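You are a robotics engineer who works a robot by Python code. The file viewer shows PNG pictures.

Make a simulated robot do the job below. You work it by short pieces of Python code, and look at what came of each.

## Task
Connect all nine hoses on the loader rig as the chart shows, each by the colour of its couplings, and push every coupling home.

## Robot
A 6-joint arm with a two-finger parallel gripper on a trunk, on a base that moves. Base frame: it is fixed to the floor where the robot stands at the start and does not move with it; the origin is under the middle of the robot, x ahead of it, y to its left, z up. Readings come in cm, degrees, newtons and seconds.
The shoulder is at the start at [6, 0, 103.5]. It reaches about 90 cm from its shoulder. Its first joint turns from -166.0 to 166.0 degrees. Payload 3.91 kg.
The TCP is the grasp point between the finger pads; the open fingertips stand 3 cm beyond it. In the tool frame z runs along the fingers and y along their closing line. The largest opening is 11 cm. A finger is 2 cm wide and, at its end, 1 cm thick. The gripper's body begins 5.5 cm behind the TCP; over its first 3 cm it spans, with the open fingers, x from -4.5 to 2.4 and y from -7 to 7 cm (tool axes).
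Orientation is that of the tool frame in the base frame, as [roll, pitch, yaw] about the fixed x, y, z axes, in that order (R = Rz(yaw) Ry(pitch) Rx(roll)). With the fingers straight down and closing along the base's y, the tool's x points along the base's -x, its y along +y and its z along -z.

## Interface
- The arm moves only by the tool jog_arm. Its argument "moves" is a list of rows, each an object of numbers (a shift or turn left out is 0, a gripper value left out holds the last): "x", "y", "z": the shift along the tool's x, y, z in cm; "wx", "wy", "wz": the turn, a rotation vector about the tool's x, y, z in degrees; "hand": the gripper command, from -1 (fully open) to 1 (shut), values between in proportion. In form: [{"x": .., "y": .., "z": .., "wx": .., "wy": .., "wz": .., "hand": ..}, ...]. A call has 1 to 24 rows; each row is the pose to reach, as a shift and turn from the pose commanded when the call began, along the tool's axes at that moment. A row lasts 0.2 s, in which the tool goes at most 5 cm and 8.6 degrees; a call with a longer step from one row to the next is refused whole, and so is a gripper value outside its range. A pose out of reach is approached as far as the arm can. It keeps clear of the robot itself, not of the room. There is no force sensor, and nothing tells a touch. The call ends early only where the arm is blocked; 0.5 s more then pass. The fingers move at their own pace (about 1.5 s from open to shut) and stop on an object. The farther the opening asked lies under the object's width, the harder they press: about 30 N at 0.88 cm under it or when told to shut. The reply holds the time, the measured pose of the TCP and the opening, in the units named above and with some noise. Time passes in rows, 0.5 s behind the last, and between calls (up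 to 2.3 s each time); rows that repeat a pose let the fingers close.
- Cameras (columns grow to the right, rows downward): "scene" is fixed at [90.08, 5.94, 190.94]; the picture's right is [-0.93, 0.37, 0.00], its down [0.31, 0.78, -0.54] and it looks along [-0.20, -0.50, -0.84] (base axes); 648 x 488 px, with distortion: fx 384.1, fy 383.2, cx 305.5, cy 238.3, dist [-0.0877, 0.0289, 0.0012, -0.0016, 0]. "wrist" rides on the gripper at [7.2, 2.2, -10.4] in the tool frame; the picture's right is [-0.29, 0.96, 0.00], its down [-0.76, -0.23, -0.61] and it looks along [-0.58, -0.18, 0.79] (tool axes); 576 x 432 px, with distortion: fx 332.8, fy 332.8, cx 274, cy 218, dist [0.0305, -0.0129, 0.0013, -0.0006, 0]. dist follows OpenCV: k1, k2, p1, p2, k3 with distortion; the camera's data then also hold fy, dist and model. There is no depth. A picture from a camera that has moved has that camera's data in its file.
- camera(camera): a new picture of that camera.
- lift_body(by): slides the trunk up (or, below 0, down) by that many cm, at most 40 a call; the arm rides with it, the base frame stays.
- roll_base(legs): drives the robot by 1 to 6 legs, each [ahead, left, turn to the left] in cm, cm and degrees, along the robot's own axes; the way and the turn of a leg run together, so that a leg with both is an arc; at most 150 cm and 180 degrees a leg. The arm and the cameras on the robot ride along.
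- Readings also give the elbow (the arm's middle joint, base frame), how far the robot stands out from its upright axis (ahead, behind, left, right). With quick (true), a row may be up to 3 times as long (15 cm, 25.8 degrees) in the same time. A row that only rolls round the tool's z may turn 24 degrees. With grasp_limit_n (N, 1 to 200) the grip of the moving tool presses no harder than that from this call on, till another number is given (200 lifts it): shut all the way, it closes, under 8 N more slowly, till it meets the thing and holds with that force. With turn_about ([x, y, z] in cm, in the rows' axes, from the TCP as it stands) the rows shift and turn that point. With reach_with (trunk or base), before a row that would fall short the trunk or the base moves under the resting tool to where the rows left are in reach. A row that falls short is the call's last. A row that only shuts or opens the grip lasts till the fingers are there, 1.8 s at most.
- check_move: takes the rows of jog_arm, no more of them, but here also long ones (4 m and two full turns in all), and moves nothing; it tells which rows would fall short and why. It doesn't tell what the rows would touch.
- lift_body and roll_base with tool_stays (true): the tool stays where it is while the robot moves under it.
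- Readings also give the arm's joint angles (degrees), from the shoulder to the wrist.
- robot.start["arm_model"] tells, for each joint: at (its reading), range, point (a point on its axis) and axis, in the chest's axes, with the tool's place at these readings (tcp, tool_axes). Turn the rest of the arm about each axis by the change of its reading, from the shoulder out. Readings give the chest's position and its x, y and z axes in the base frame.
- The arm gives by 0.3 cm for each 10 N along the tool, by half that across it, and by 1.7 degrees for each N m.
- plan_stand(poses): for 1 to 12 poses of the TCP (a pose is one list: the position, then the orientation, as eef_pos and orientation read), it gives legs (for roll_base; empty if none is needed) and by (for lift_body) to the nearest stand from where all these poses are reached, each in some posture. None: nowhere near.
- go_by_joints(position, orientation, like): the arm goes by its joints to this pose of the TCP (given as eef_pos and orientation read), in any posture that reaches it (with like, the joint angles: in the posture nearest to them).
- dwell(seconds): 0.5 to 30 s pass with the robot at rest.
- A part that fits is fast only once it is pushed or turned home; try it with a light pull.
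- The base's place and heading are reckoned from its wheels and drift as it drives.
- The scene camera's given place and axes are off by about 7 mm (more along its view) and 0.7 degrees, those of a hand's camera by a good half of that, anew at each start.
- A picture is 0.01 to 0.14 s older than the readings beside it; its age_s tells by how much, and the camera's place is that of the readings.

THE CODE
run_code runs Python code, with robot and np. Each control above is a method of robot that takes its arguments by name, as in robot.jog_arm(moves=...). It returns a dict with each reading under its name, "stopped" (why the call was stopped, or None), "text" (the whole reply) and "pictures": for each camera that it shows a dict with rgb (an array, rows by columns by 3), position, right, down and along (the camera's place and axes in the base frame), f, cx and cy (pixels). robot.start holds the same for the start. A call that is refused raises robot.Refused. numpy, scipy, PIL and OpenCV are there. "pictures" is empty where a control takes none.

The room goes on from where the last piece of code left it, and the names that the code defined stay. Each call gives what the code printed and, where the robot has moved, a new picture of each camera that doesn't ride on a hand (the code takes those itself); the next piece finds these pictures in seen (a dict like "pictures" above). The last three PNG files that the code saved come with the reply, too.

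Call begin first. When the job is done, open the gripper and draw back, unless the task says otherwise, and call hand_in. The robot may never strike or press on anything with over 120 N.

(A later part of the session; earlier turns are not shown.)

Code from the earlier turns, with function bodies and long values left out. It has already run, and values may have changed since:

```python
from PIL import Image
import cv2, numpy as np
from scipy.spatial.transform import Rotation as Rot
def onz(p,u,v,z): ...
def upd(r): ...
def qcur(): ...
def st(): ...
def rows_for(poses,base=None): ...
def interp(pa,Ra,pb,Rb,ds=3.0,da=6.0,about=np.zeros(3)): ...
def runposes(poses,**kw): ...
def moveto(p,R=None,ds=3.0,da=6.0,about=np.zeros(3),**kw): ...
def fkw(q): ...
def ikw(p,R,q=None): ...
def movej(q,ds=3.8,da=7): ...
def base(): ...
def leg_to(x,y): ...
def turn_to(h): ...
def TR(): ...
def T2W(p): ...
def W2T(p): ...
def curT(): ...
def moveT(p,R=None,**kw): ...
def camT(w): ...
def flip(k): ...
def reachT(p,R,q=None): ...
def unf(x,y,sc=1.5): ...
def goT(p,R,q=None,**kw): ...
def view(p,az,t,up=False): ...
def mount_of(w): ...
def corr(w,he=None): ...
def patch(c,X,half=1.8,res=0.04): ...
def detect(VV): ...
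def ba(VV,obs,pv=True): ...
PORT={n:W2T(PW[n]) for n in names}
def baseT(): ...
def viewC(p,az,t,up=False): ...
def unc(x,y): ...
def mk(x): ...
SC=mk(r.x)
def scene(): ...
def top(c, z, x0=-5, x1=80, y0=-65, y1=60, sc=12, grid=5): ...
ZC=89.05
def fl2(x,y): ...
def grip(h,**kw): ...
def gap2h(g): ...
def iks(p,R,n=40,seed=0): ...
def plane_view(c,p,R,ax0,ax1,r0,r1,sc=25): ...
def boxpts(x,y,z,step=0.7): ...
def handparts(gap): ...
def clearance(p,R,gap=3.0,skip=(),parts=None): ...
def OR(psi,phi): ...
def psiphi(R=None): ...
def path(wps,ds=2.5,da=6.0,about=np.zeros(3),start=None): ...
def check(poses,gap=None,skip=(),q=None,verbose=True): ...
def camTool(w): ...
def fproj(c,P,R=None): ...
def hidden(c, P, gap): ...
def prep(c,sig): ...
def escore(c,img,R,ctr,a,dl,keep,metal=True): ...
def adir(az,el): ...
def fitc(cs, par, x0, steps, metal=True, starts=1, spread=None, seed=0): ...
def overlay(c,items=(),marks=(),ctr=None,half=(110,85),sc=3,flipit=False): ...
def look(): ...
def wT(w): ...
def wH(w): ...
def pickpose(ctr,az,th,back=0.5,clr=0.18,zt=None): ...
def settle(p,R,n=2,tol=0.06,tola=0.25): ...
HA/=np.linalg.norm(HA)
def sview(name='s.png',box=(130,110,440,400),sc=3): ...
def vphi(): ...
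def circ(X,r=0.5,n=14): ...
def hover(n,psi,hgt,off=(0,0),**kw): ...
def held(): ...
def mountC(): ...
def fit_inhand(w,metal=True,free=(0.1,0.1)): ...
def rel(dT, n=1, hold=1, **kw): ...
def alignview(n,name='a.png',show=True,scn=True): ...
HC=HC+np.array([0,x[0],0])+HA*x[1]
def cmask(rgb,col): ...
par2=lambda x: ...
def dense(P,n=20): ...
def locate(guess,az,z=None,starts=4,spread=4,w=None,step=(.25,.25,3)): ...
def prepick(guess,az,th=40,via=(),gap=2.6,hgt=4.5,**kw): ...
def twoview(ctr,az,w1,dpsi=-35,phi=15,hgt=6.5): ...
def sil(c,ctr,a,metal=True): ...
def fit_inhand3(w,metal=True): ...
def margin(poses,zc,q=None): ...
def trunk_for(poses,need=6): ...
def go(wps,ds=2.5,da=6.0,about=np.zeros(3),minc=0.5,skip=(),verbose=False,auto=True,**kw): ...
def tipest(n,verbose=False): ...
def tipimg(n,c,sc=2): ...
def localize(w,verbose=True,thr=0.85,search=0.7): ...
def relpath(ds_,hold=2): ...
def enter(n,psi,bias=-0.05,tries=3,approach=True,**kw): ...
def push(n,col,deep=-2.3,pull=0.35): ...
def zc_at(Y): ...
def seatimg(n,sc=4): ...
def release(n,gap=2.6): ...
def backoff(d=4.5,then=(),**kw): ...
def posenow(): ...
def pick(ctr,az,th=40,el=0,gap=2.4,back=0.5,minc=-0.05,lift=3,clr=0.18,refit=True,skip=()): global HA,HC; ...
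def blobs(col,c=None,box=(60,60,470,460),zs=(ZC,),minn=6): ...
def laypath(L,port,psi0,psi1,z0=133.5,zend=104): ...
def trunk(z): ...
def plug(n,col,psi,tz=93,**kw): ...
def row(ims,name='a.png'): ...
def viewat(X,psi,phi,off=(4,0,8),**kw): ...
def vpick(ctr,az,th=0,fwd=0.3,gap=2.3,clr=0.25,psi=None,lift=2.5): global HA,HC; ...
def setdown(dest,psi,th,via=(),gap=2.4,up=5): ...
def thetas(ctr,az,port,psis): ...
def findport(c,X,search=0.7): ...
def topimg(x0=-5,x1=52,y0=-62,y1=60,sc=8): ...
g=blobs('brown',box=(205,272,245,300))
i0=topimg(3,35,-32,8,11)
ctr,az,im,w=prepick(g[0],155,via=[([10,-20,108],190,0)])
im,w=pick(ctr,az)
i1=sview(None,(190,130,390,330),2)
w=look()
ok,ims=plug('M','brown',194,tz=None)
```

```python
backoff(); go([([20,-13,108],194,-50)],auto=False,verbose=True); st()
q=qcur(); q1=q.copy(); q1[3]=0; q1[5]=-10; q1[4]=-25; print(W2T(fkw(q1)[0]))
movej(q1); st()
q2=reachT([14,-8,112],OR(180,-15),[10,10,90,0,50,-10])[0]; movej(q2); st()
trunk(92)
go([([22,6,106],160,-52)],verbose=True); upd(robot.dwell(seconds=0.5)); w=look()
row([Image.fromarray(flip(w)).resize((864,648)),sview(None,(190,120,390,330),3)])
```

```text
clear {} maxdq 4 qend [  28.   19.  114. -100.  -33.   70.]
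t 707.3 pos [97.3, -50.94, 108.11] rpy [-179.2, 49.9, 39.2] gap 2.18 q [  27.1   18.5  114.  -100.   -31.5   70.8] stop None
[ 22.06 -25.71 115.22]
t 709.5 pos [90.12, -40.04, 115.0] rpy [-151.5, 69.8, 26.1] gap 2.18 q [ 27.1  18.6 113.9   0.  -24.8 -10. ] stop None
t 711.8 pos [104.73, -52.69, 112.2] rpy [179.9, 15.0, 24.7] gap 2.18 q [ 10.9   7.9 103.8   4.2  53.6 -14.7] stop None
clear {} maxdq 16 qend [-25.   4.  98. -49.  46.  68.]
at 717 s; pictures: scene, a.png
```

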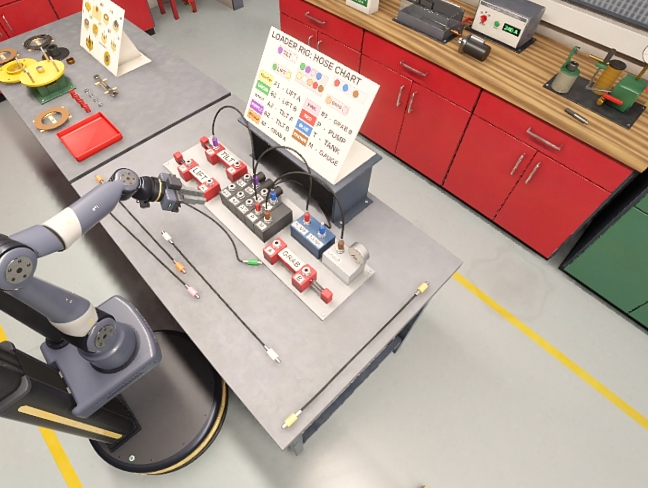

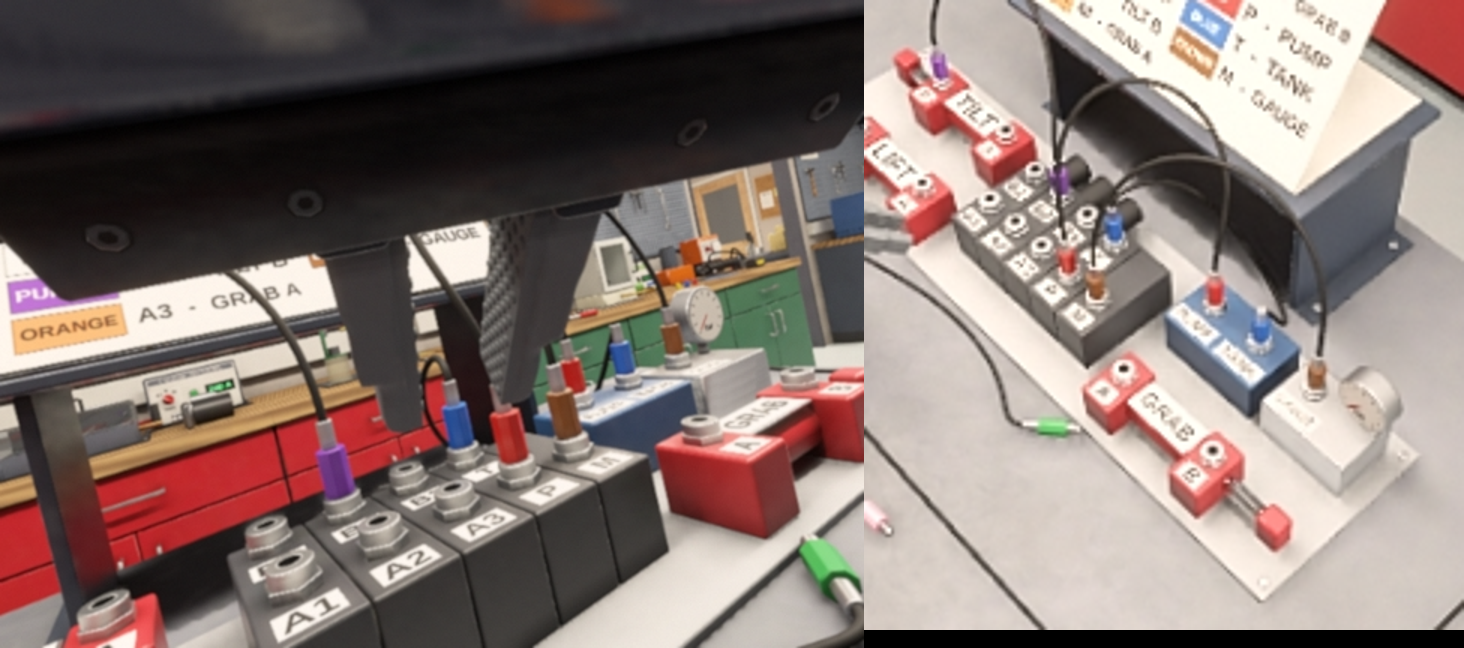

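```python
go([([14,10,104],130,0)])
ctr,az,im,w=prepick([10.6,13.2],90)
row([im,Image.fromarray(w['rgb'])])
```

```text
clear {} maxdq 5 qend [ -1.  11. 104.  43.  72.  72.]
located [10.46 12.55 88.93] 89.4 score 3.73
at 724 s; pictures: scene, a.png
```

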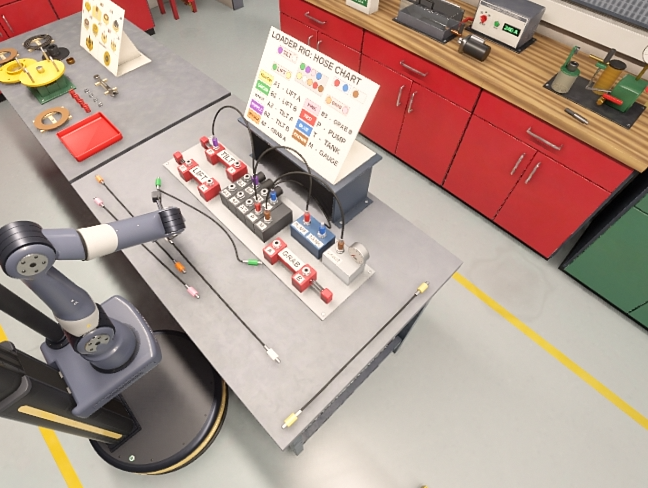

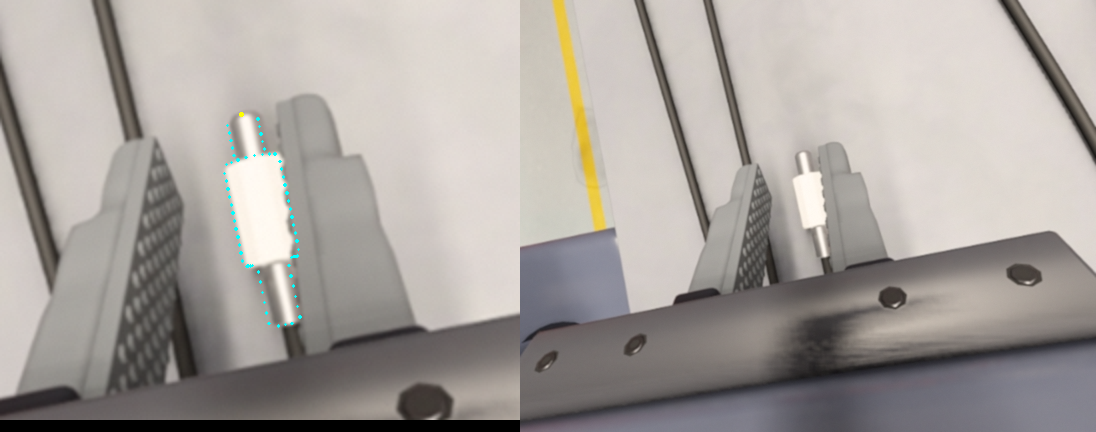

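```python
im,w=pick(ctr,az,lift=1.5)
setdown([11.5,50.5],90,40,via=[([11.5,25,90.7],90,40),([11.5,48,90.7],90,40)])
go([([8,20,106],150,10),([6,-8,106],230,20)])
ctr,az,im2,w=prepick([5.6,-9.8],275)
row([im2,topimg(-5,32,-22,60,8)])
```

```text
located [10.64 12.55 88.93] 89.8 score 4.23
 clear at pick {'fing': (0.06, 'table')}
 at pick [ 0.   -0.11  0.02] [-0.03 -0.15 -0.01]
 gap 1.58 inhand [-0.04 -0.11] 4.46 HC [-0.11  0.    2.93] vphi -50.1 fit3 [-0.25 -0.04 -3.71]
clear {'fing': (0.56, 'table')} maxdq 2 qend [-49.  38.  74.  39.  44. 114.]
clear {} maxdq 4 qend [-15.   3. 113. -41.  75. -67.]
located [  5.57 -10.    88.93] 275.1 score 4.21
at 754 s; pictures: scene, a.png
```

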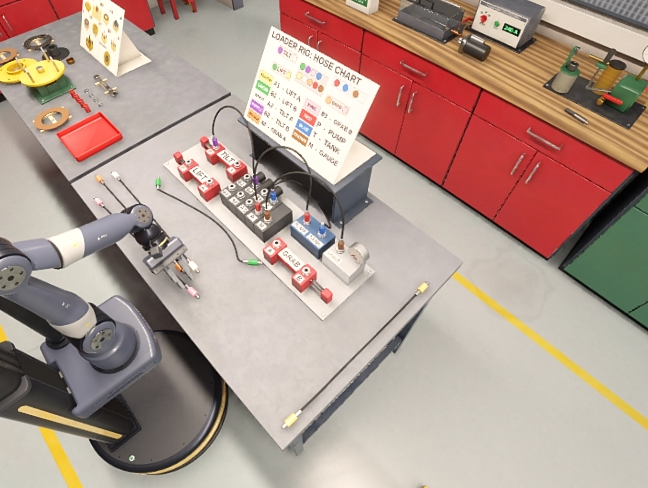

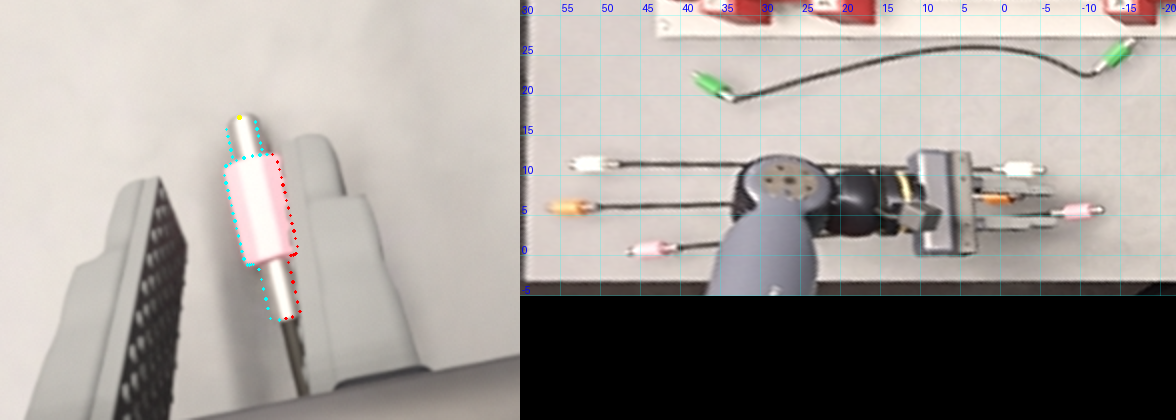

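```python
im,w=pick(ctr,az)
trunk(106)
go([([5,-25,93],272,40),([5,-42,95],270,40),([6,-54,101],270,38),([7,-62,104],270,35)],about=HC,ds=2,verbose=True); upd(robot.dwell(seconds=0.5))
blobs('pink',box=(150,250,260,360))
go([([12,-54,103],255,20),([19,-45,104],230,-20),([27,-37,104],212,vphi()),([32.9,-30.6,102],205,vphi())],about=HC,ds=2,verbose=True); upd(robot.dwell(seconds=1))
w=look(); print(fit_inhand3(w,False))
row([im,sview(None,(170,170,390,380),2),Image.fromarray(flip(w))])
```

```text
located [  5.58 -10.05  88.93] 274.5 score 4.61
 clear at pick {'fing': (0.06, 'table')}
 at pick [ 0.03 -0.03 -0.03] [-0.03 -0.06 -0.05]
 gap 1.58 inhand [0.31 0.05] 3.7 HC [-0.11  0.    2.89] vphi -49.9 fit3 [ 0.16  0.01 -5.37]
clear {} maxdq 6 qend [  56.   46.   57.  -24.   49. -137.]
pink 6 194.8 296.5 [  5.1  -11.81  89.05]
clear {} maxdq 6 qend [ 42.  46.  67.  56.  59. -96.]
(array([-0.07,  0.02, -5.42]), np.float64(4.667448416352272))
at 779 s; pictures: scene, a.png
```

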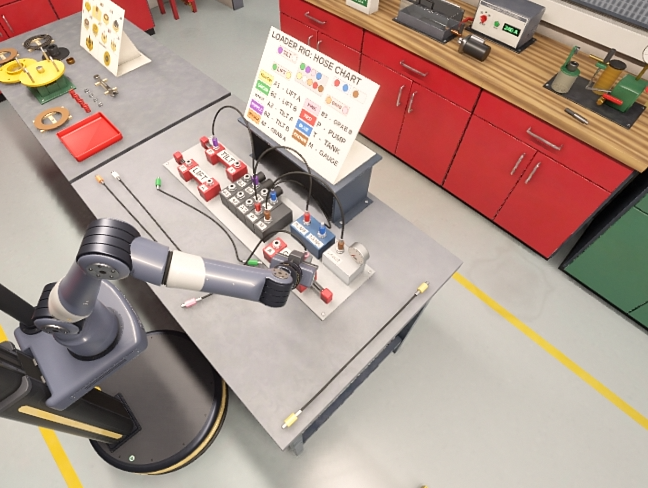

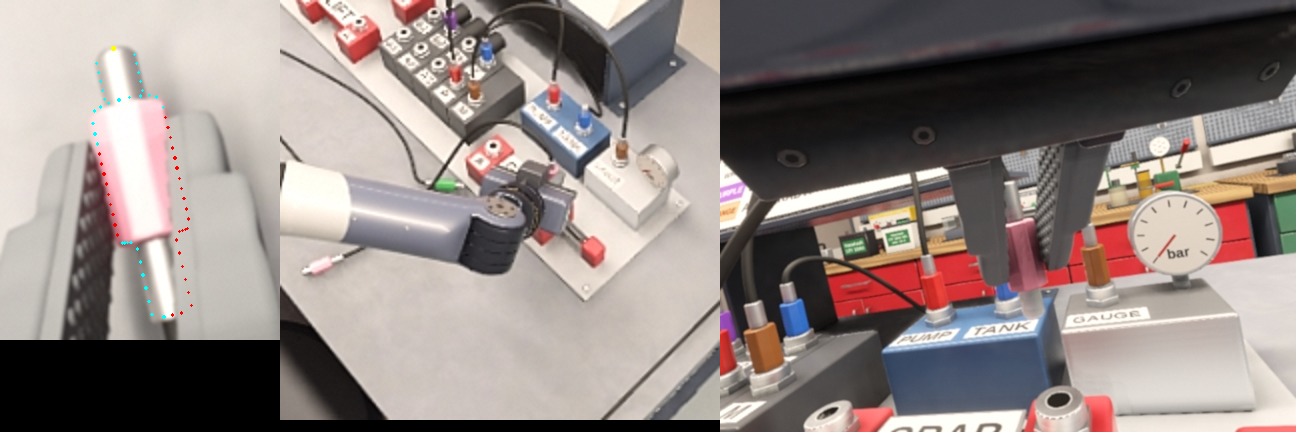

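```python
ok,ims=plug('GB','pink',203,tz=100)
if ok:
    backoff(then=[([16,-40,108],215,-30),([10,-40,108],240,-10)])
    ims.append(sview(None,(160,170,370,350),2))
row(ims); g=blobs('pink',box=(150,280,230,330))
```

```text
clear {} maxdq 1 qend [ 41.  44.  67.  55.  59. -91.]
loc ['GA', 'GB'] [-0.05 -0.1  -0.06] hover [-0.1  -0.16  0.78] [-0.04  0.    0.85]
loc ['GA', 'GB'] [-0.08 -0.28 -0.1 ] low [-0.01  0.15  0.31] [0.08 0.26 0.35]
loc [] [0. 0. 0.] try 0 [ 0.15  0.06 -0.31] [-0.    0.15 -0.38]
pushed [-0.05  0.06 -1.43] [ 0.01 -0.02 -1.57] gap 1.58 slip [-0.07  0.01]
pulled [ 0.    0.09 -1.34] [ 0.03  0.11 -1.43]
GB OK
clear {} maxdq 4 qend [  52.   35.   56.    9.   93. -113.]
at 795 s; pictures: scene, a.png
```

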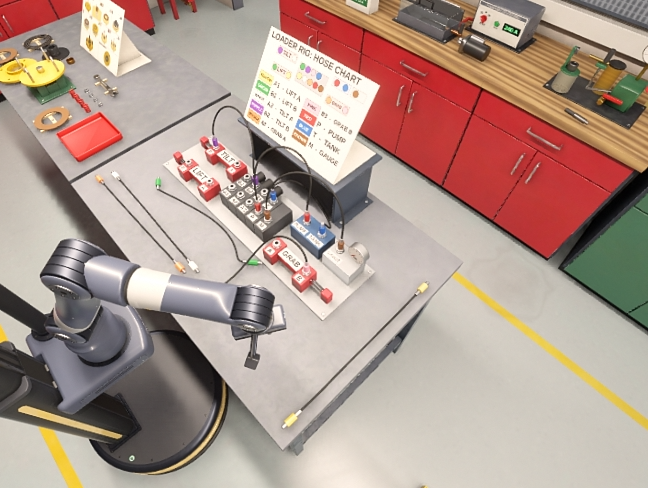

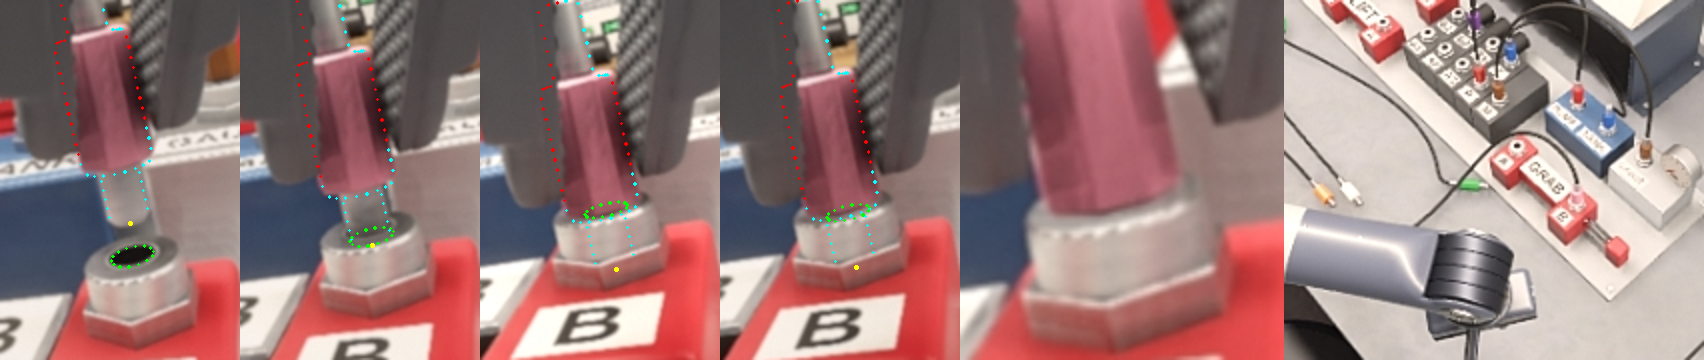

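```python
g0=onz(SC,189,303,ZC); print(g0)
ctr,az,im,w=prepick(g0,160,via=[([3,-22,108],190,0)],hgt=5.5)
row([im,Image.fromarray(w['rgb'])])
```

```text
[  2.62 -12.36  89.05]
clear {} maxdq 8 qend [21. 30. 92. -2. 98. -2.]
located [  3.01 -12.53  88.93] 166.2 score 4.61
at 800 s; pictures: scene, a.png
```

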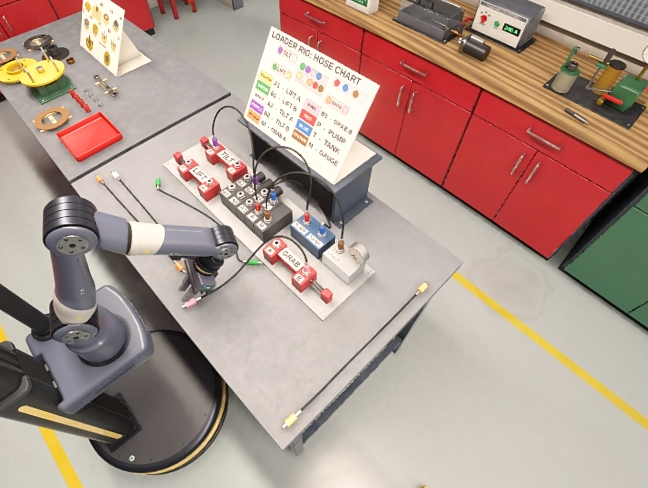

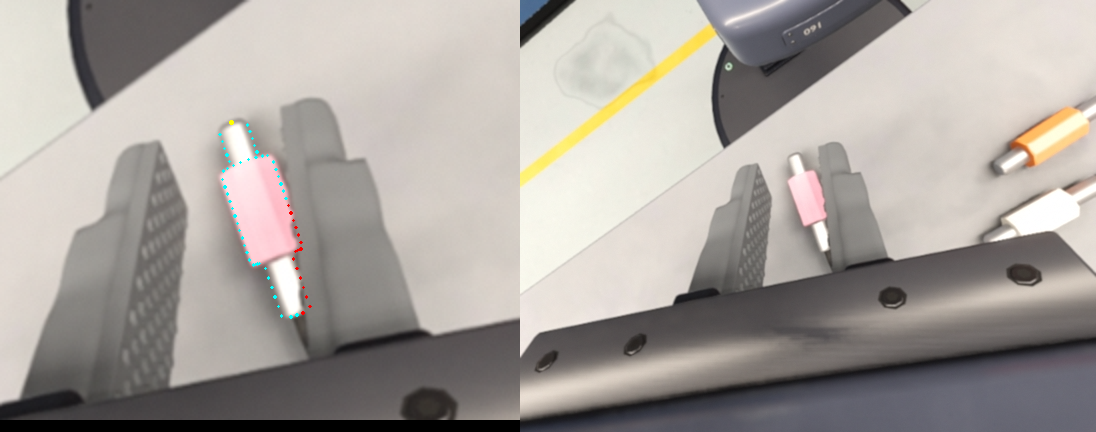

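```python
im,w=pick(ctr,az)
go([([11,-14,93.5],160,0)],about=HC,ds=1.5,verbose=True); trunk(86)
go([([20,-13,94],150,vphi()),([26,-8,94],148,vphi())],about=HC,ds=1.5,verbose=True,auto=False); upd(robot.dwell(seconds=0.5))
i1=sview(None,(190,130,390,330),2)
go([([27,-5,101.3],148,vphi()),([31,2,101.3],148,vphi()),([36,3.5,101.3],150,vphi())],about=HC,ds=1.2,verbose=True,auto=False); upd(robot.dwell(seconds=1))
w=look(); print(fit_inhand3(w,False))
row([im,i1,sview(None,(190,130,390,330),2),Image.fromarray(flip(w))])
```

```text
located [  3.07 -12.56  88.93] 165.8 score 4.35
 clear at pick {'fing': (0.06, 'table')}
 at pick [-0.12  0.    0.02] [-0.14  0.07  0.03]
 gap 1.59 inhand [-0.03  0.01] 3.64 HC [-0.25  0.    2.86] vphi -50.0 fit3 [-0.2  -0.02 -4.67]
clear {} maxdq 6 qend [ 19.  17. 102.   0.  61.  -1.]
clear {} maxdq 15 qend [ -6.   9. 100. -49.  37.  68.]
clear {} maxdq 2 qend [-19.  24.  70. -43.  56.  62.]
(array([-0.35, -0.09, -2.19]), np.float64(5.313881507286658))
at 822 s; pictures: scene, a.png
```

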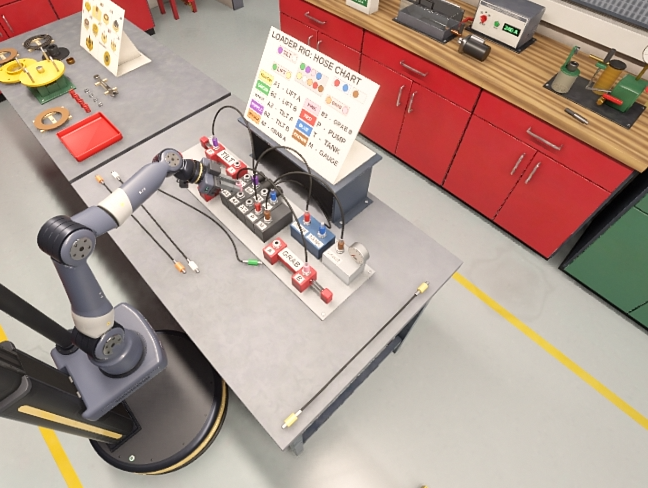

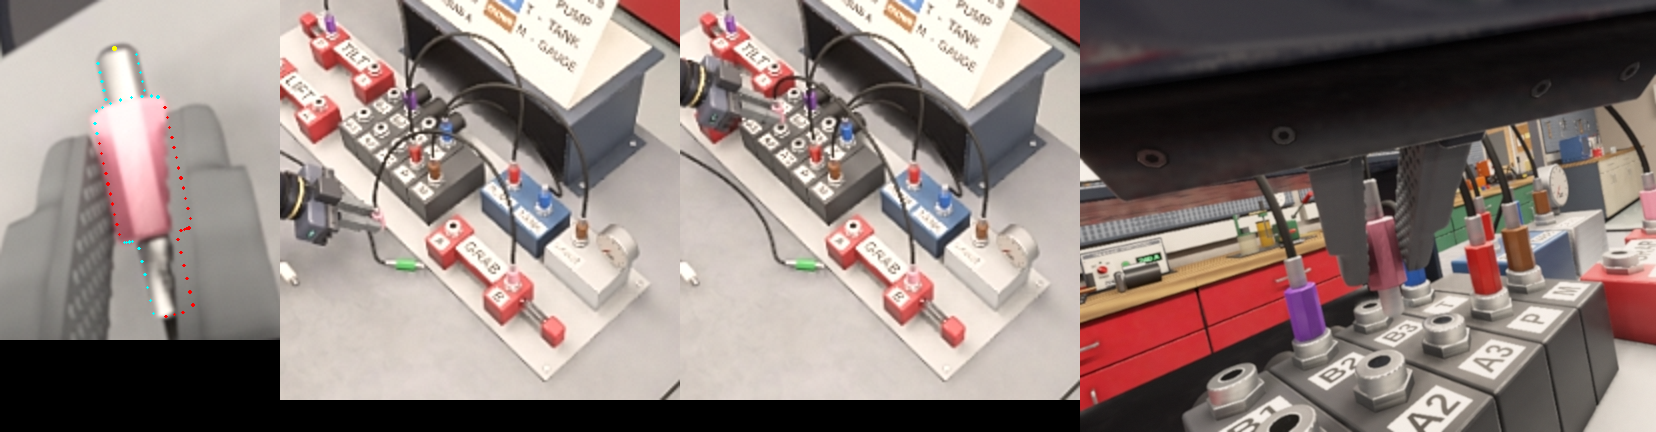

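```python
go([([39.5,1.8,101],152,vphi()),([42.9,0,100.6],153,vphi())],about=HC,ds=0.8,verbose=True,auto=False,minc=0.2); upd(robot.dwell(seconds=1))
w=look(); print(fit_inhand(w,False),fit_inhand3(w,False)); e,er,c,w=tipest('B3',True); print(e,er)
R=OR(153,vphi()); print(clearance(PORT['B3']+[0,0,1.3]-R@HC,R,2.2,skip=('sB3',)))
row([sview(None,(200,130,360,290),3),Image.fromarray(flip(w)),tipimg('B3',c)])
```

```text
clear {'fing': (1.17, 'cB2')} maxdq 1 qend [-12.  32.  59. -36.  52.  51.]
(array([-0.06, -0.04]), np.float64(5.4714324076970415)) (array([-0.21, -0.09,  1.95]), np.float64(5.66221962372462))
loc ['A3', 'B3'] [-0.01  0.19 -0.04] [0.02 0.01 1.09] [ 0.06 -0.07  1.08]
{'fing': (0.35, 'cB2'), 'body': (2.88, 'fP'), 'cam': (3.45, 'valve'), 'wrist': (5, '')}
at 826 s; pictures: scene, a.png
```

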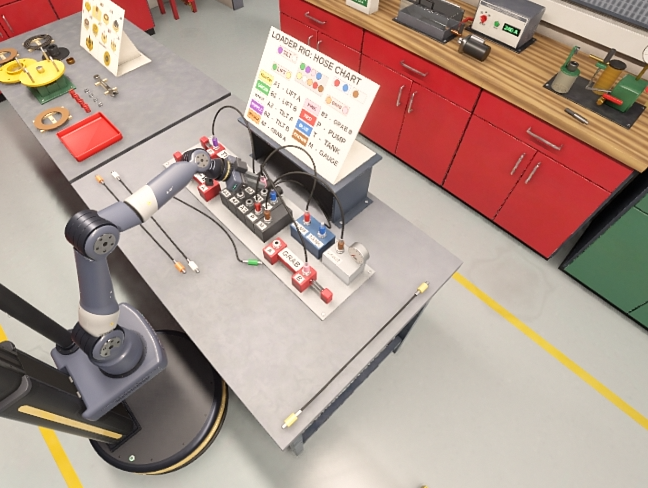

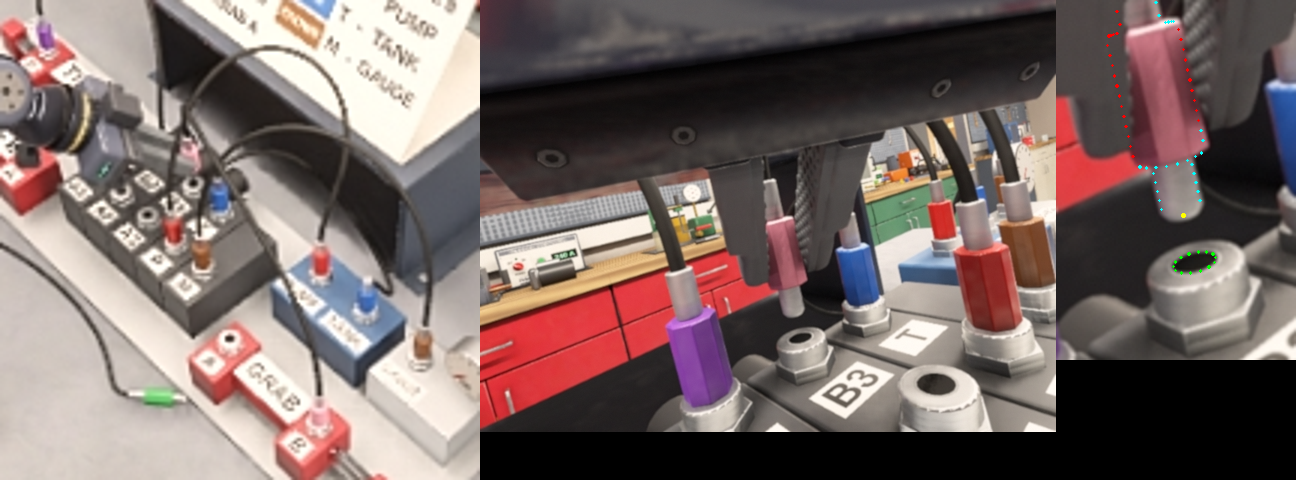

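```python
ok,ims=plug('B3','pink',156,tz=None,minc=0.2)
row(ims)
```

```text
clear {'fing': (1.31, 'fB2')} maxdq 3 qend [-12.  31.  60. -34.  49.  47.]
loc ['A3', 'B3'] [ 0.08  0.07 -0.06] hover [0.   0.15 0.93] [0.05 0.09 0.85]
loc ['A3', 'B3'] [ 0.03 -0.05 -0.02] low [-0.07  0.05  0.37] [-0.13  0.09  0.49]
loc ['A3'] [-0.06  0.09 -0.07] try 0 [-0.04  0.08 -0.33] [-0.05 -0.08 -0.32]
pushed [-0.01 -0.01 -1.47] [-0.03 -0.06 -1.46] gap 1.59 slip [-0.04 -0.03]
pulled [-0.03  0.   -1.46] [-0.17  0.07 -1.46]
B3 OK
at 835 s; pictures: scene, a.png
```

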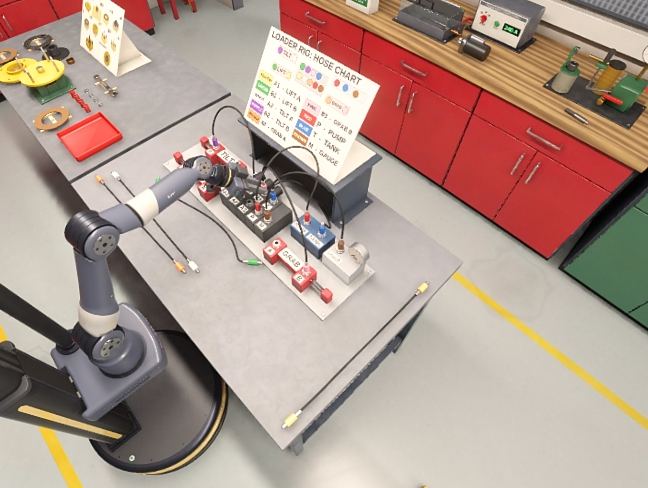

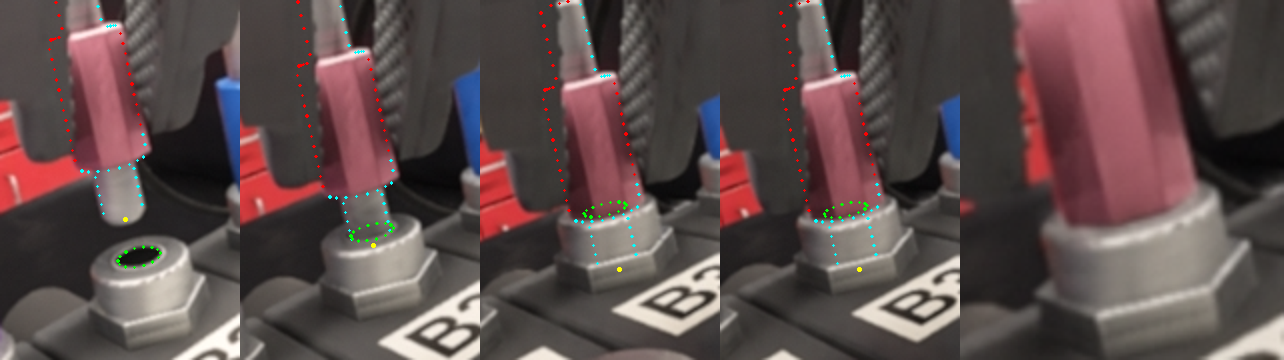

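```python
backoff(5,then=[([24,8,108],160,-40),([16,-2,106],200,-10)])
g=blobs('green',box=(230,240,280,280))
ctr,az,im,w=prepick(g[0],315,via=[([17,-8,103],280,20)])
thetas(ctr,az,'B1',(180,190,200))
row([im,Image.fromarray(w['rgb']),sview(None,(170,120,370,310),2)])
```

```text
clear {} maxdq 9 qend [  2.   7.  72.   4.  92. -23.]
green 42 252.3 262.3 [ 24.99 -14.59  89.05]
clear {} maxdq 6 qend [   3.   13.   91.  -34.   49. -123.]
located [ 25.28 -14.61  88.93] 310.8 score 5.87
40 {} | [(180, {}), (190, {}), (200, {})]
35 {} | [(180, {}), (190, {}), (200, {})]
30 {} | [(180, {}), (190, {}), (200, {})]
at 847 s; pictures: scene, a.png
```

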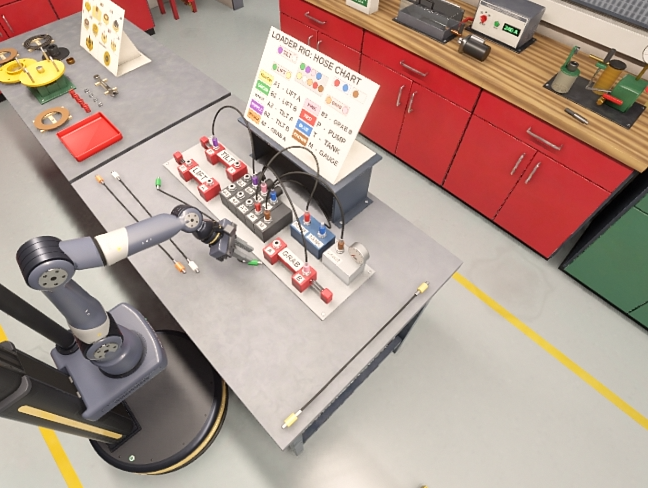

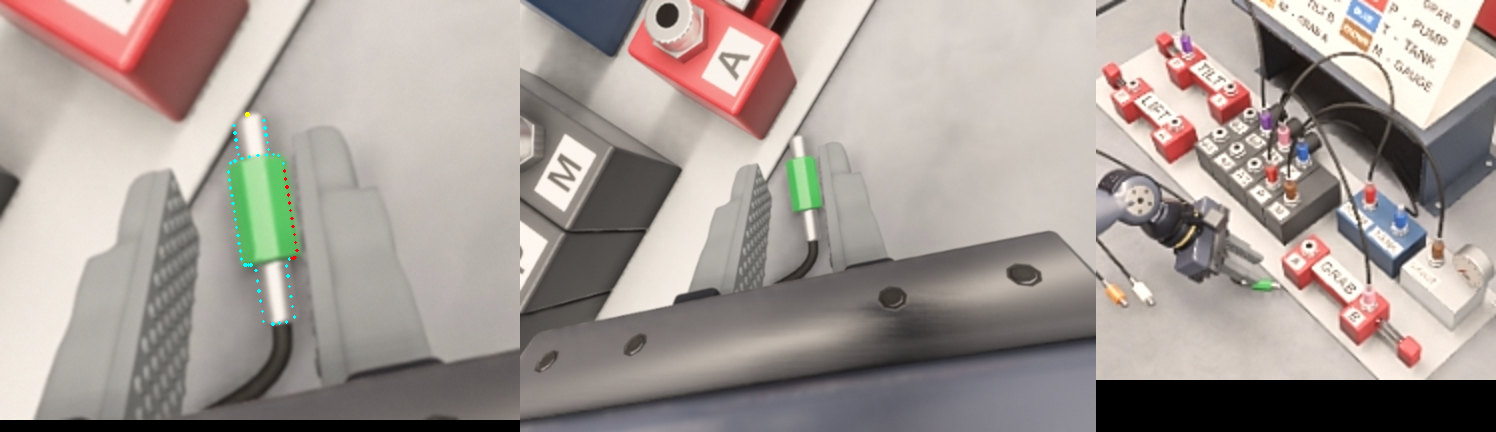

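```python
im,w=pick(ctr,az,gap=2.25)
def goR(wps,ds=2.0,da=5.0,about=np.zeros(3),minc=0.5,**kw):
    def mk():
        p,R=curT(); poses=[]
        for c,R2 in wps:
            p2=np.array(c,float)-R2@about; poses+=interp(p,R,p2,R2,ds,da,about); p,R=p2,R2
        return poses
    trunk_for(mk()); poses=mk(); ok,c=check(poses)
    if not ok or c<minc: raise RuntimeError('path refused')
    return runposes([(T2W(p),TR()@R) for p,R in poses],**kw)
def rolled(psi,ang):
    R=OR(psi,vphi()+90); return Rot.from_rotvec(R@HA*np.radians(ang)).as_matrix()@R
print(rolled(310,90)[:,1],rolled(310,-90)[:,1])
sg=90 if rolled(310,90)[2,1]<0 else -90
WG=[([21,-10,101],rolled(308,0)),([20,5,118],rolled(305,sg*0.6)),([21,20,131],rolled(305,sg)),([23,26,138],rolled(305,sg))]
goR(WG,about=HC); upd(robot.dwell(seconds=3)); st()
row([im,sview(None,(80,20,300,260),2)])
```

```text
located [ 25.27 -14.52  88.93] 310.2 score 5.69
 clear at pick {'fing': (0.06, 'table')}
 at pick [ 0.17 -0.14 -0.03] [ 0.17 -0.14  0.01]
 gap 1.59 inhand [-0.02  0.11] 5.62 HC [-0.21  0.    2.84] vphi -49.9 fit3 [ 0.05  0.02 -4.88]
[-0.  0. -1.] [-0. -0.  1.]
clear {} maxdq 7 qend [-54.  15.  42. -71.  63. -38.]
t 866.1 pos [113.62, -86.08, 137.94] rpy [-89.9, -0.5, 110.0] gap 1.59 q [-54.2  14.8  42.3 -70.7  63.  -38. ] stop None
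at 866 s; pictures: scene, a.png
```

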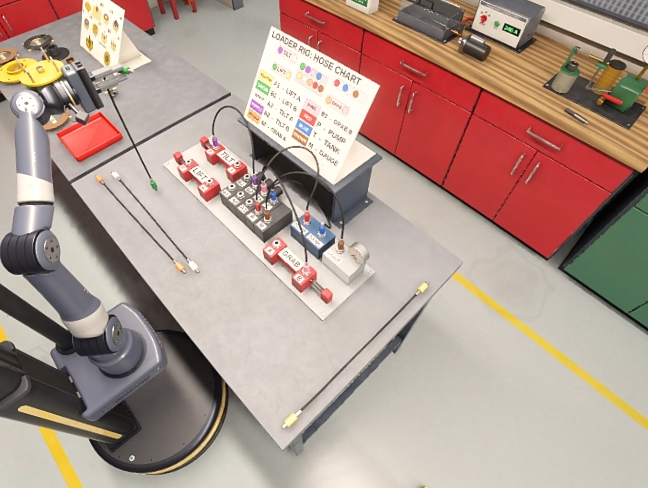

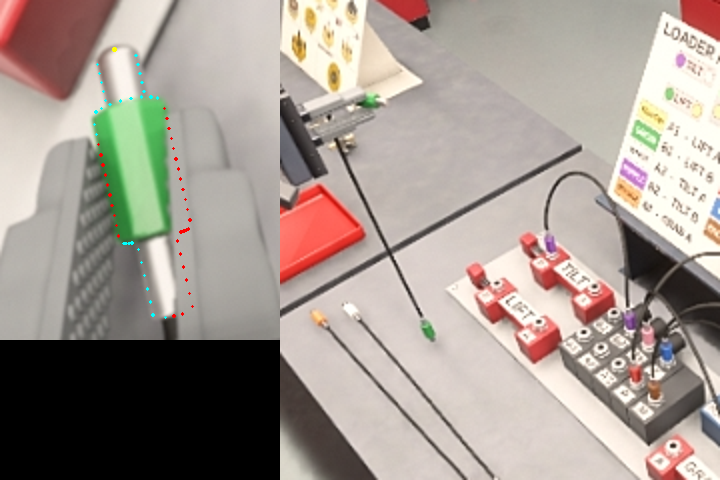

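```python
blobs('green',box=(130,160,180,210),zs=(90,92,94))
goR([([21,34,140],rolled(300,sg))],about=HC,ds=1.0); upd(robot.dwell(seconds=2))
blobs('green',box=(120,140,180,210),zs=(90,92,94))
goR([([21,24,137],rolled(295,sg)),([21,12,132],rolled(290,sg*0.8)),([21,-2,121],rolled(280,sg*0.3)),([22,-8,110],rolled(275,0))],about=HC,ds=1.5); upd(robot.dwell(seconds=1)); st()
w=look()
row([Image.fromarray(w['rgb']),sview(None,(120,120,340,330),2)])
```

```text
green 27 153.6 185.1 [19.12 34.87 90.  ] [18.69 32.82 92.  ] [18.26 30.78 94.  ]
trunk 86.3 -0.2 -> 93.0 20.6
clear {} maxdq 3 qend [-64.  26.  36. -81.  74. -30.]
green 29 138.7 170.8 [18.72 45.22 90.  ] [18.3  42.98 92.  ] [17.88 40.73 94.  ]
clear {} maxdq 4 qend [-12.  21.  63. -40.  98. -90.]
t 885.9 pos [98.64, -57.48, 112.23] rpy [179.5, -40.0, 120.4] gap 1.59 q [-12.2  20.7  63.5 -40.2  98.1 -89.9] stop None
at 886 s; pictures: scene, a.png
```

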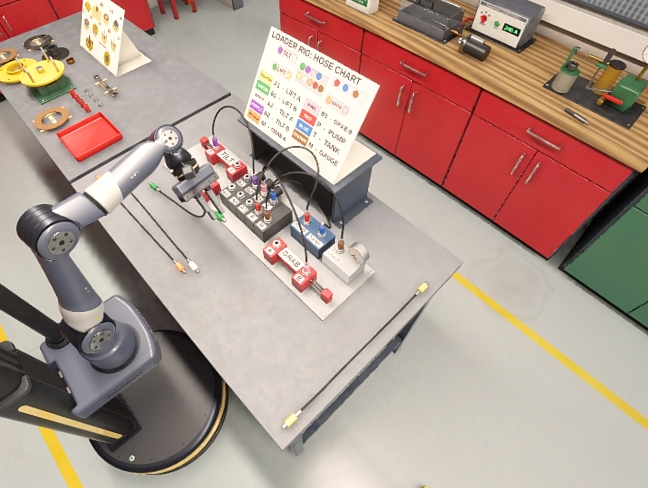

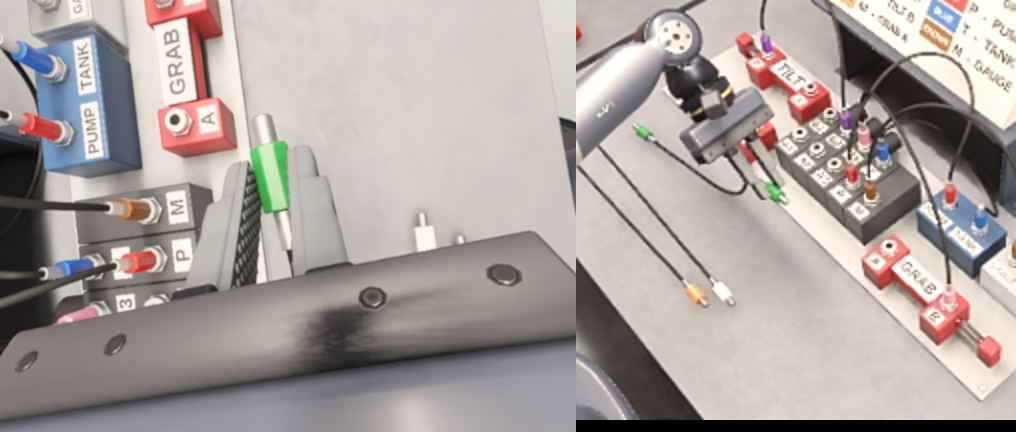

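```python
go([([23,-5,106],240,0),([29,3,104],200,vphi()),([38,8.5,102],185,vphi()),([42.9,9.2,101],183,vphi())],about=HC,ds=1.5,verbose=True); upd(robot.dwell(seconds=1))
w=look(); print(fit_inhand(w,False),fit_inhand3(w,False))
row([sview(None,(130,90,330,290),2),Image.fromarray(flip(w))])
```

```text
clear {'fing': (1.97, 'cB2')} maxdq 9 qend [-13.  31.  70. -12.  30.  16.]
(array([-0.02, -0.03]), np.float64(5.962145932515463)) (array([-0.01, -0.02, -4.85]), np.float64(6.046808687845866))
at 894 s; pictures: scene, a.png
```

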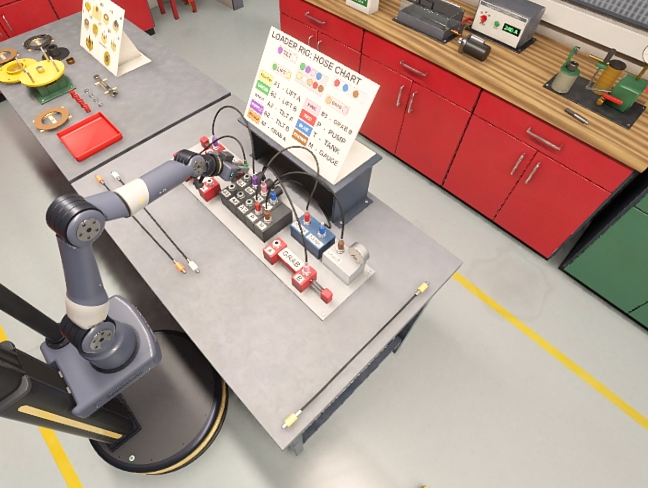

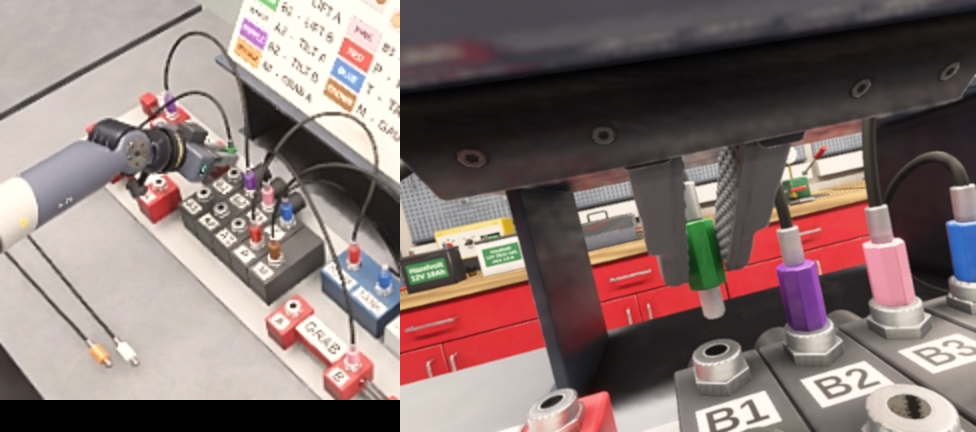

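```python
ok,ims=plug('B1','green',183,tz=None)
if ok:
    backoff(5,then=[([22,4,108],190,-40),([12,-10,108],200,-20)])
    ims.append(sview(None,(120,95,320,275),2))
row(ims); g=blobs('green',box=(120,150,200,220))
```

```text
clear {'fing': (1.91, 'cB2')} maxdq 1 qend [-13.  31.  71. -13.  29.  17.]
loc ['TA', 'A2', 'B1'] [-0.11  0.02 -0.09] hover [-0.    0.04  0.8 ] [0.19 0.11 0.77]
loc ['A1', 'TA', 'A2', 'B1'] [-0.11  0.06  0.01] low [-0.03  0.12  0.4 ] [-0.04  0.1   0.46]
loc ['A1', 'TA', 'A2'] [-0.05  0.02 -0.01] try 0 [ 0.02 -0.   -0.26] [ 0.02 -0.1  -0.24]
pushed [-0.02  0.01 -1.42] [ 0.01 -0.   -1.43] gap 1.59 slip [-0.06  0.1 ]
pulled [-0.04  0.01 -1.39] [ 0.14  0.02 -1.36]
B1 OK
clear {} maxdq 6 qend [ 20.  -1.  88.  14.  78. -44.]
green 27 152.9 186.1 [18.87 35.58 89.05]
at 910 s; pictures: scene, a.png
```

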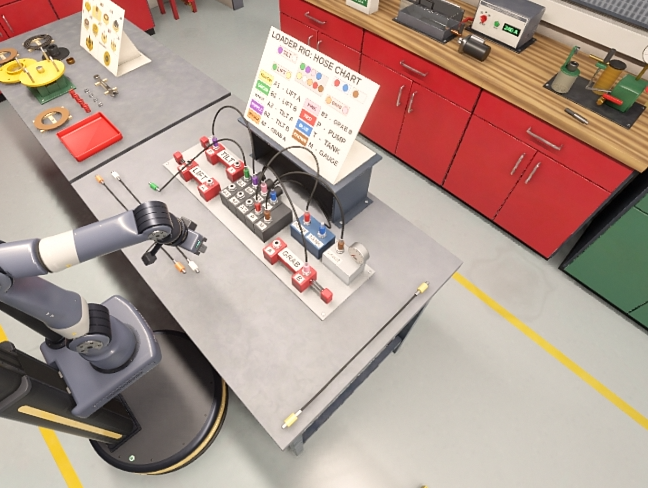

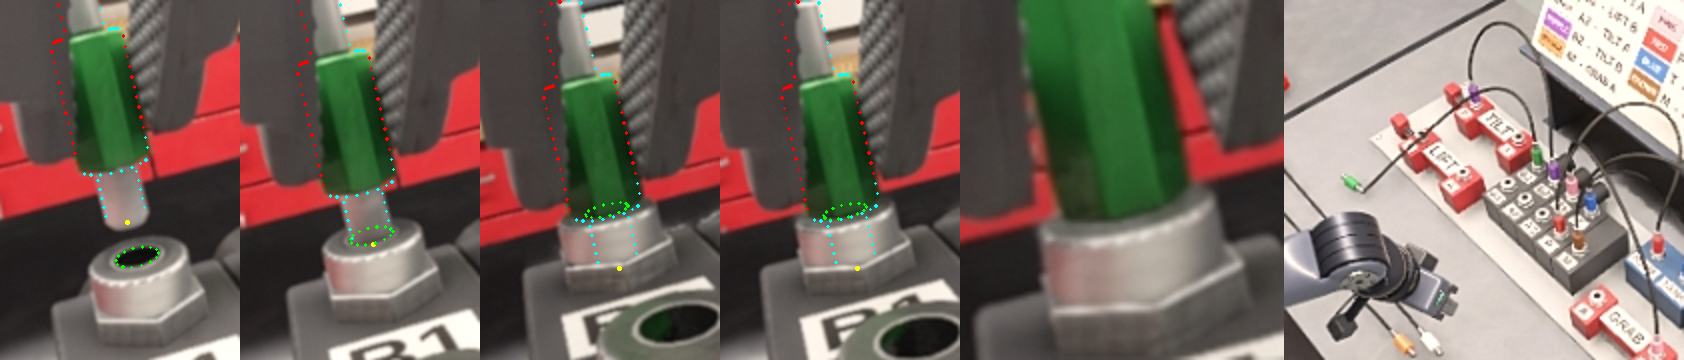

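```python
ctr,az,im,w=prepick(g[0],95,via=[([10,15,106],140,10)])
thetas(ctr,az,'LB',(140,165))
row([im,Image.fromarray(w['rgb'])])
```

```text
clear {} maxdq 11 qend [-29.  33.  76.  43.  62.  94.]
located [18.96 34.99 88.93] 98.9 score 5.86
40 {} | [(140, {}), (165, {})]
35 {} | [(140, {}), (165, {})]
30 {} | [(140, {}), (165, {})]
at 917 s; pictures: scene, a.png
```

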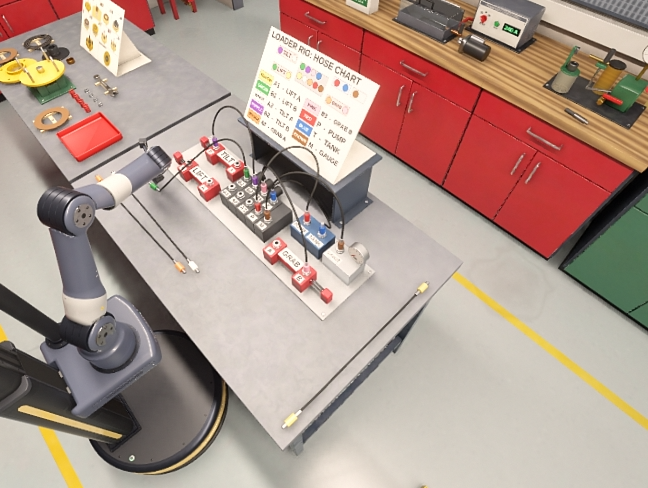

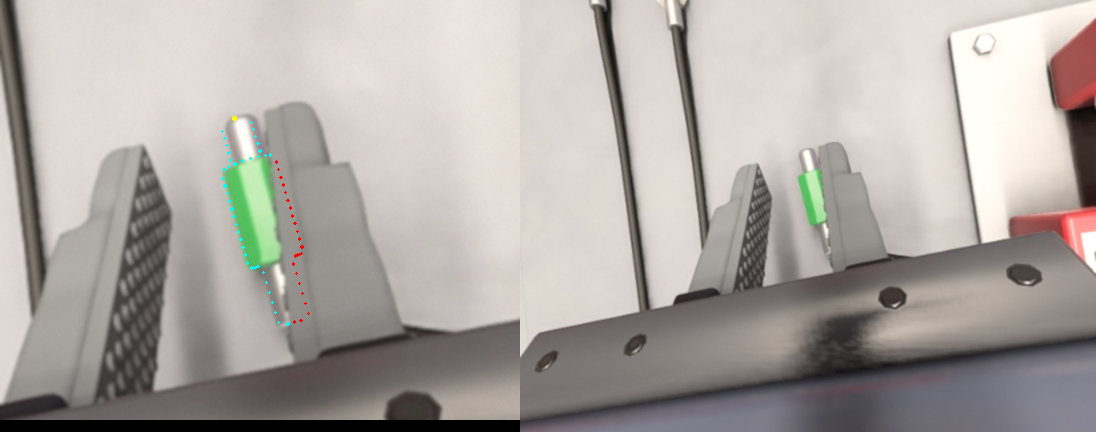

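```python
im,w=pick(ctr,az)
go([([19,33,93],135,20),([21,28,94],140,vphi()),([25.5,23,94],142,vphi())],about=HC,ds=1.5,verbose=True); upd(robot.dwell(seconds=0.5))
i1=sview(None,(130,90,330,270),2)
go([([26,25,100.3],145,vphi()),([32.9,30.5,100],150,vphi())],about=HC,ds=1.5,verbose=True); upd(robot.dwell(seconds=1))
w=look(); print(fit_inhand(w,False),fit_inhand3(w,False))
row([im,i1,sview(None,(130,90,330,270),2),Image.fromarray(flip(w))])
```

```text
located [18.97 35.14 88.93] 96.2 score 5.82
 clear at pick {'fing': (0.06, 'table')}
 at pick [ 0.1  -0.11 -0.12] [ 0.1  -0.09 -0.09]
 gap 1.57 inhand [-0.03 -0.18] 5.59 HC [-0.12  0.    2.79] vphi -50.0 fit3 [-0.05 -0.01 -3.49]
clear {'fing': (1.78, 'LIFT')} maxdq 6 qend [-48.  35.  76. -53.  72. 103.]
clear {} maxdq 3 qend [-47.  45.  49. -50.  76.  84.]
(array([-0.03, -0.03]), np.float64(5.403968436377389)) (array([ 0.08,  0.08, -5.27]), np.float64(5.1360594564014015))
at 934 s; pictures: scene, a.png
```

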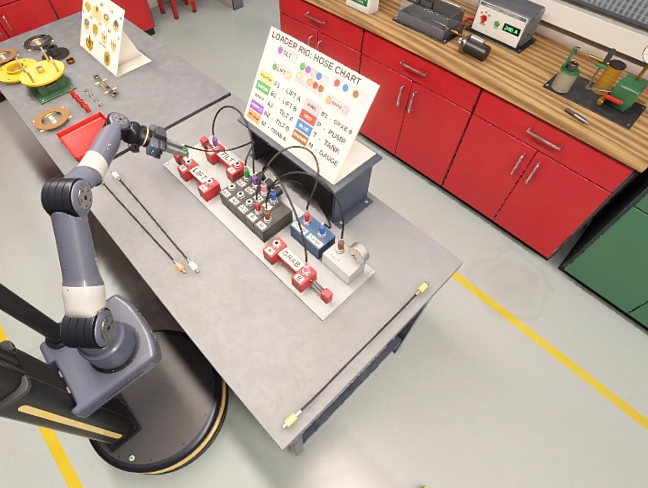

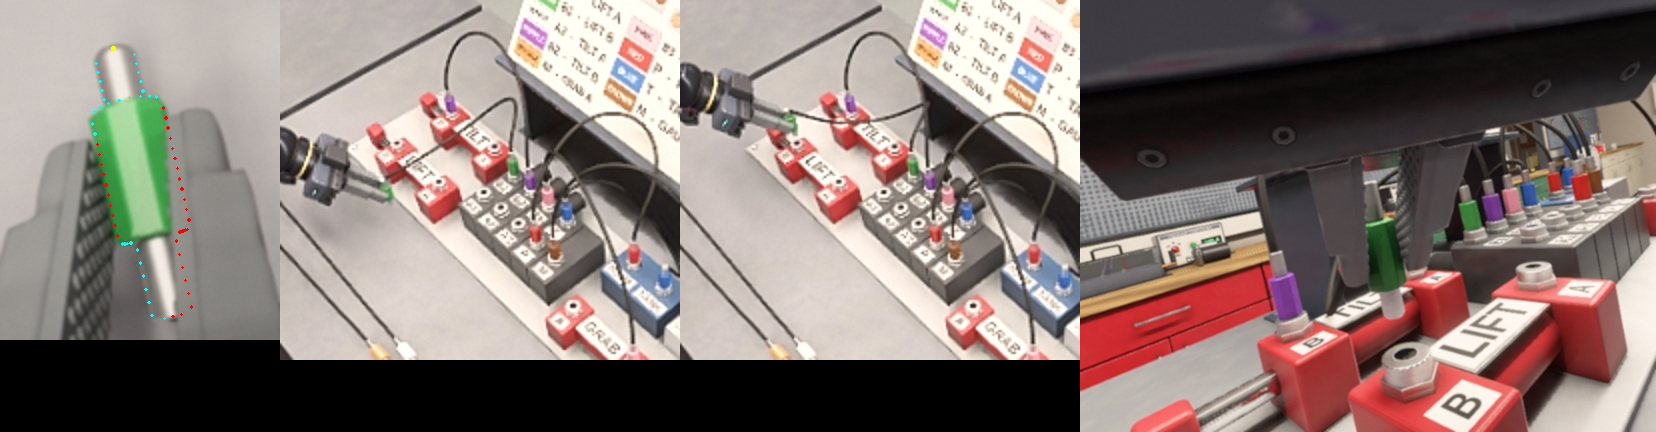

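```python
ok,ims=plug('LB','green',152,tz=None)
row(ims)
if ok:
    backoff(5,then=[([20,26,108],165,-40),([24,16,108],180,-42)]); w=look()
    row([Image.fromarray(flip(w)).resize((864,648)),sview(None,(150,90,310,250),4)],'b.png')
```

```text
clear {} maxdq 3 qend [-47.  44.  52. -50.  73.  84.]
loc ['LB'] [-0.02  0.12 -0.06] hover [0.06 0.14 0.83] [0.02 0.12 0.86]
loc ['LB'] [-0.02 -0.   -0.01] low [-0.13  0.09  0.59] [-0.24  0.03  0.54]
loc [] [0. 0. 0.] try 0 [-0.11 -0.07 -0.3 ] [-0.01 -0.07 -0.41]
pushed [-0.   -0.11 -1.43] [-0.02 -0.07 -1.49] gap 1.57 slip [-0.04  0.01]
pulled [-0.02 -0.1  -1.42] [ 0.01  0.05 -1.4 ]
LB OK
clear {} maxdq 8 qend [-29.  11.  84. -24.  50.  37.]
at 947 s; pictures: scene, a.png, b.png
```

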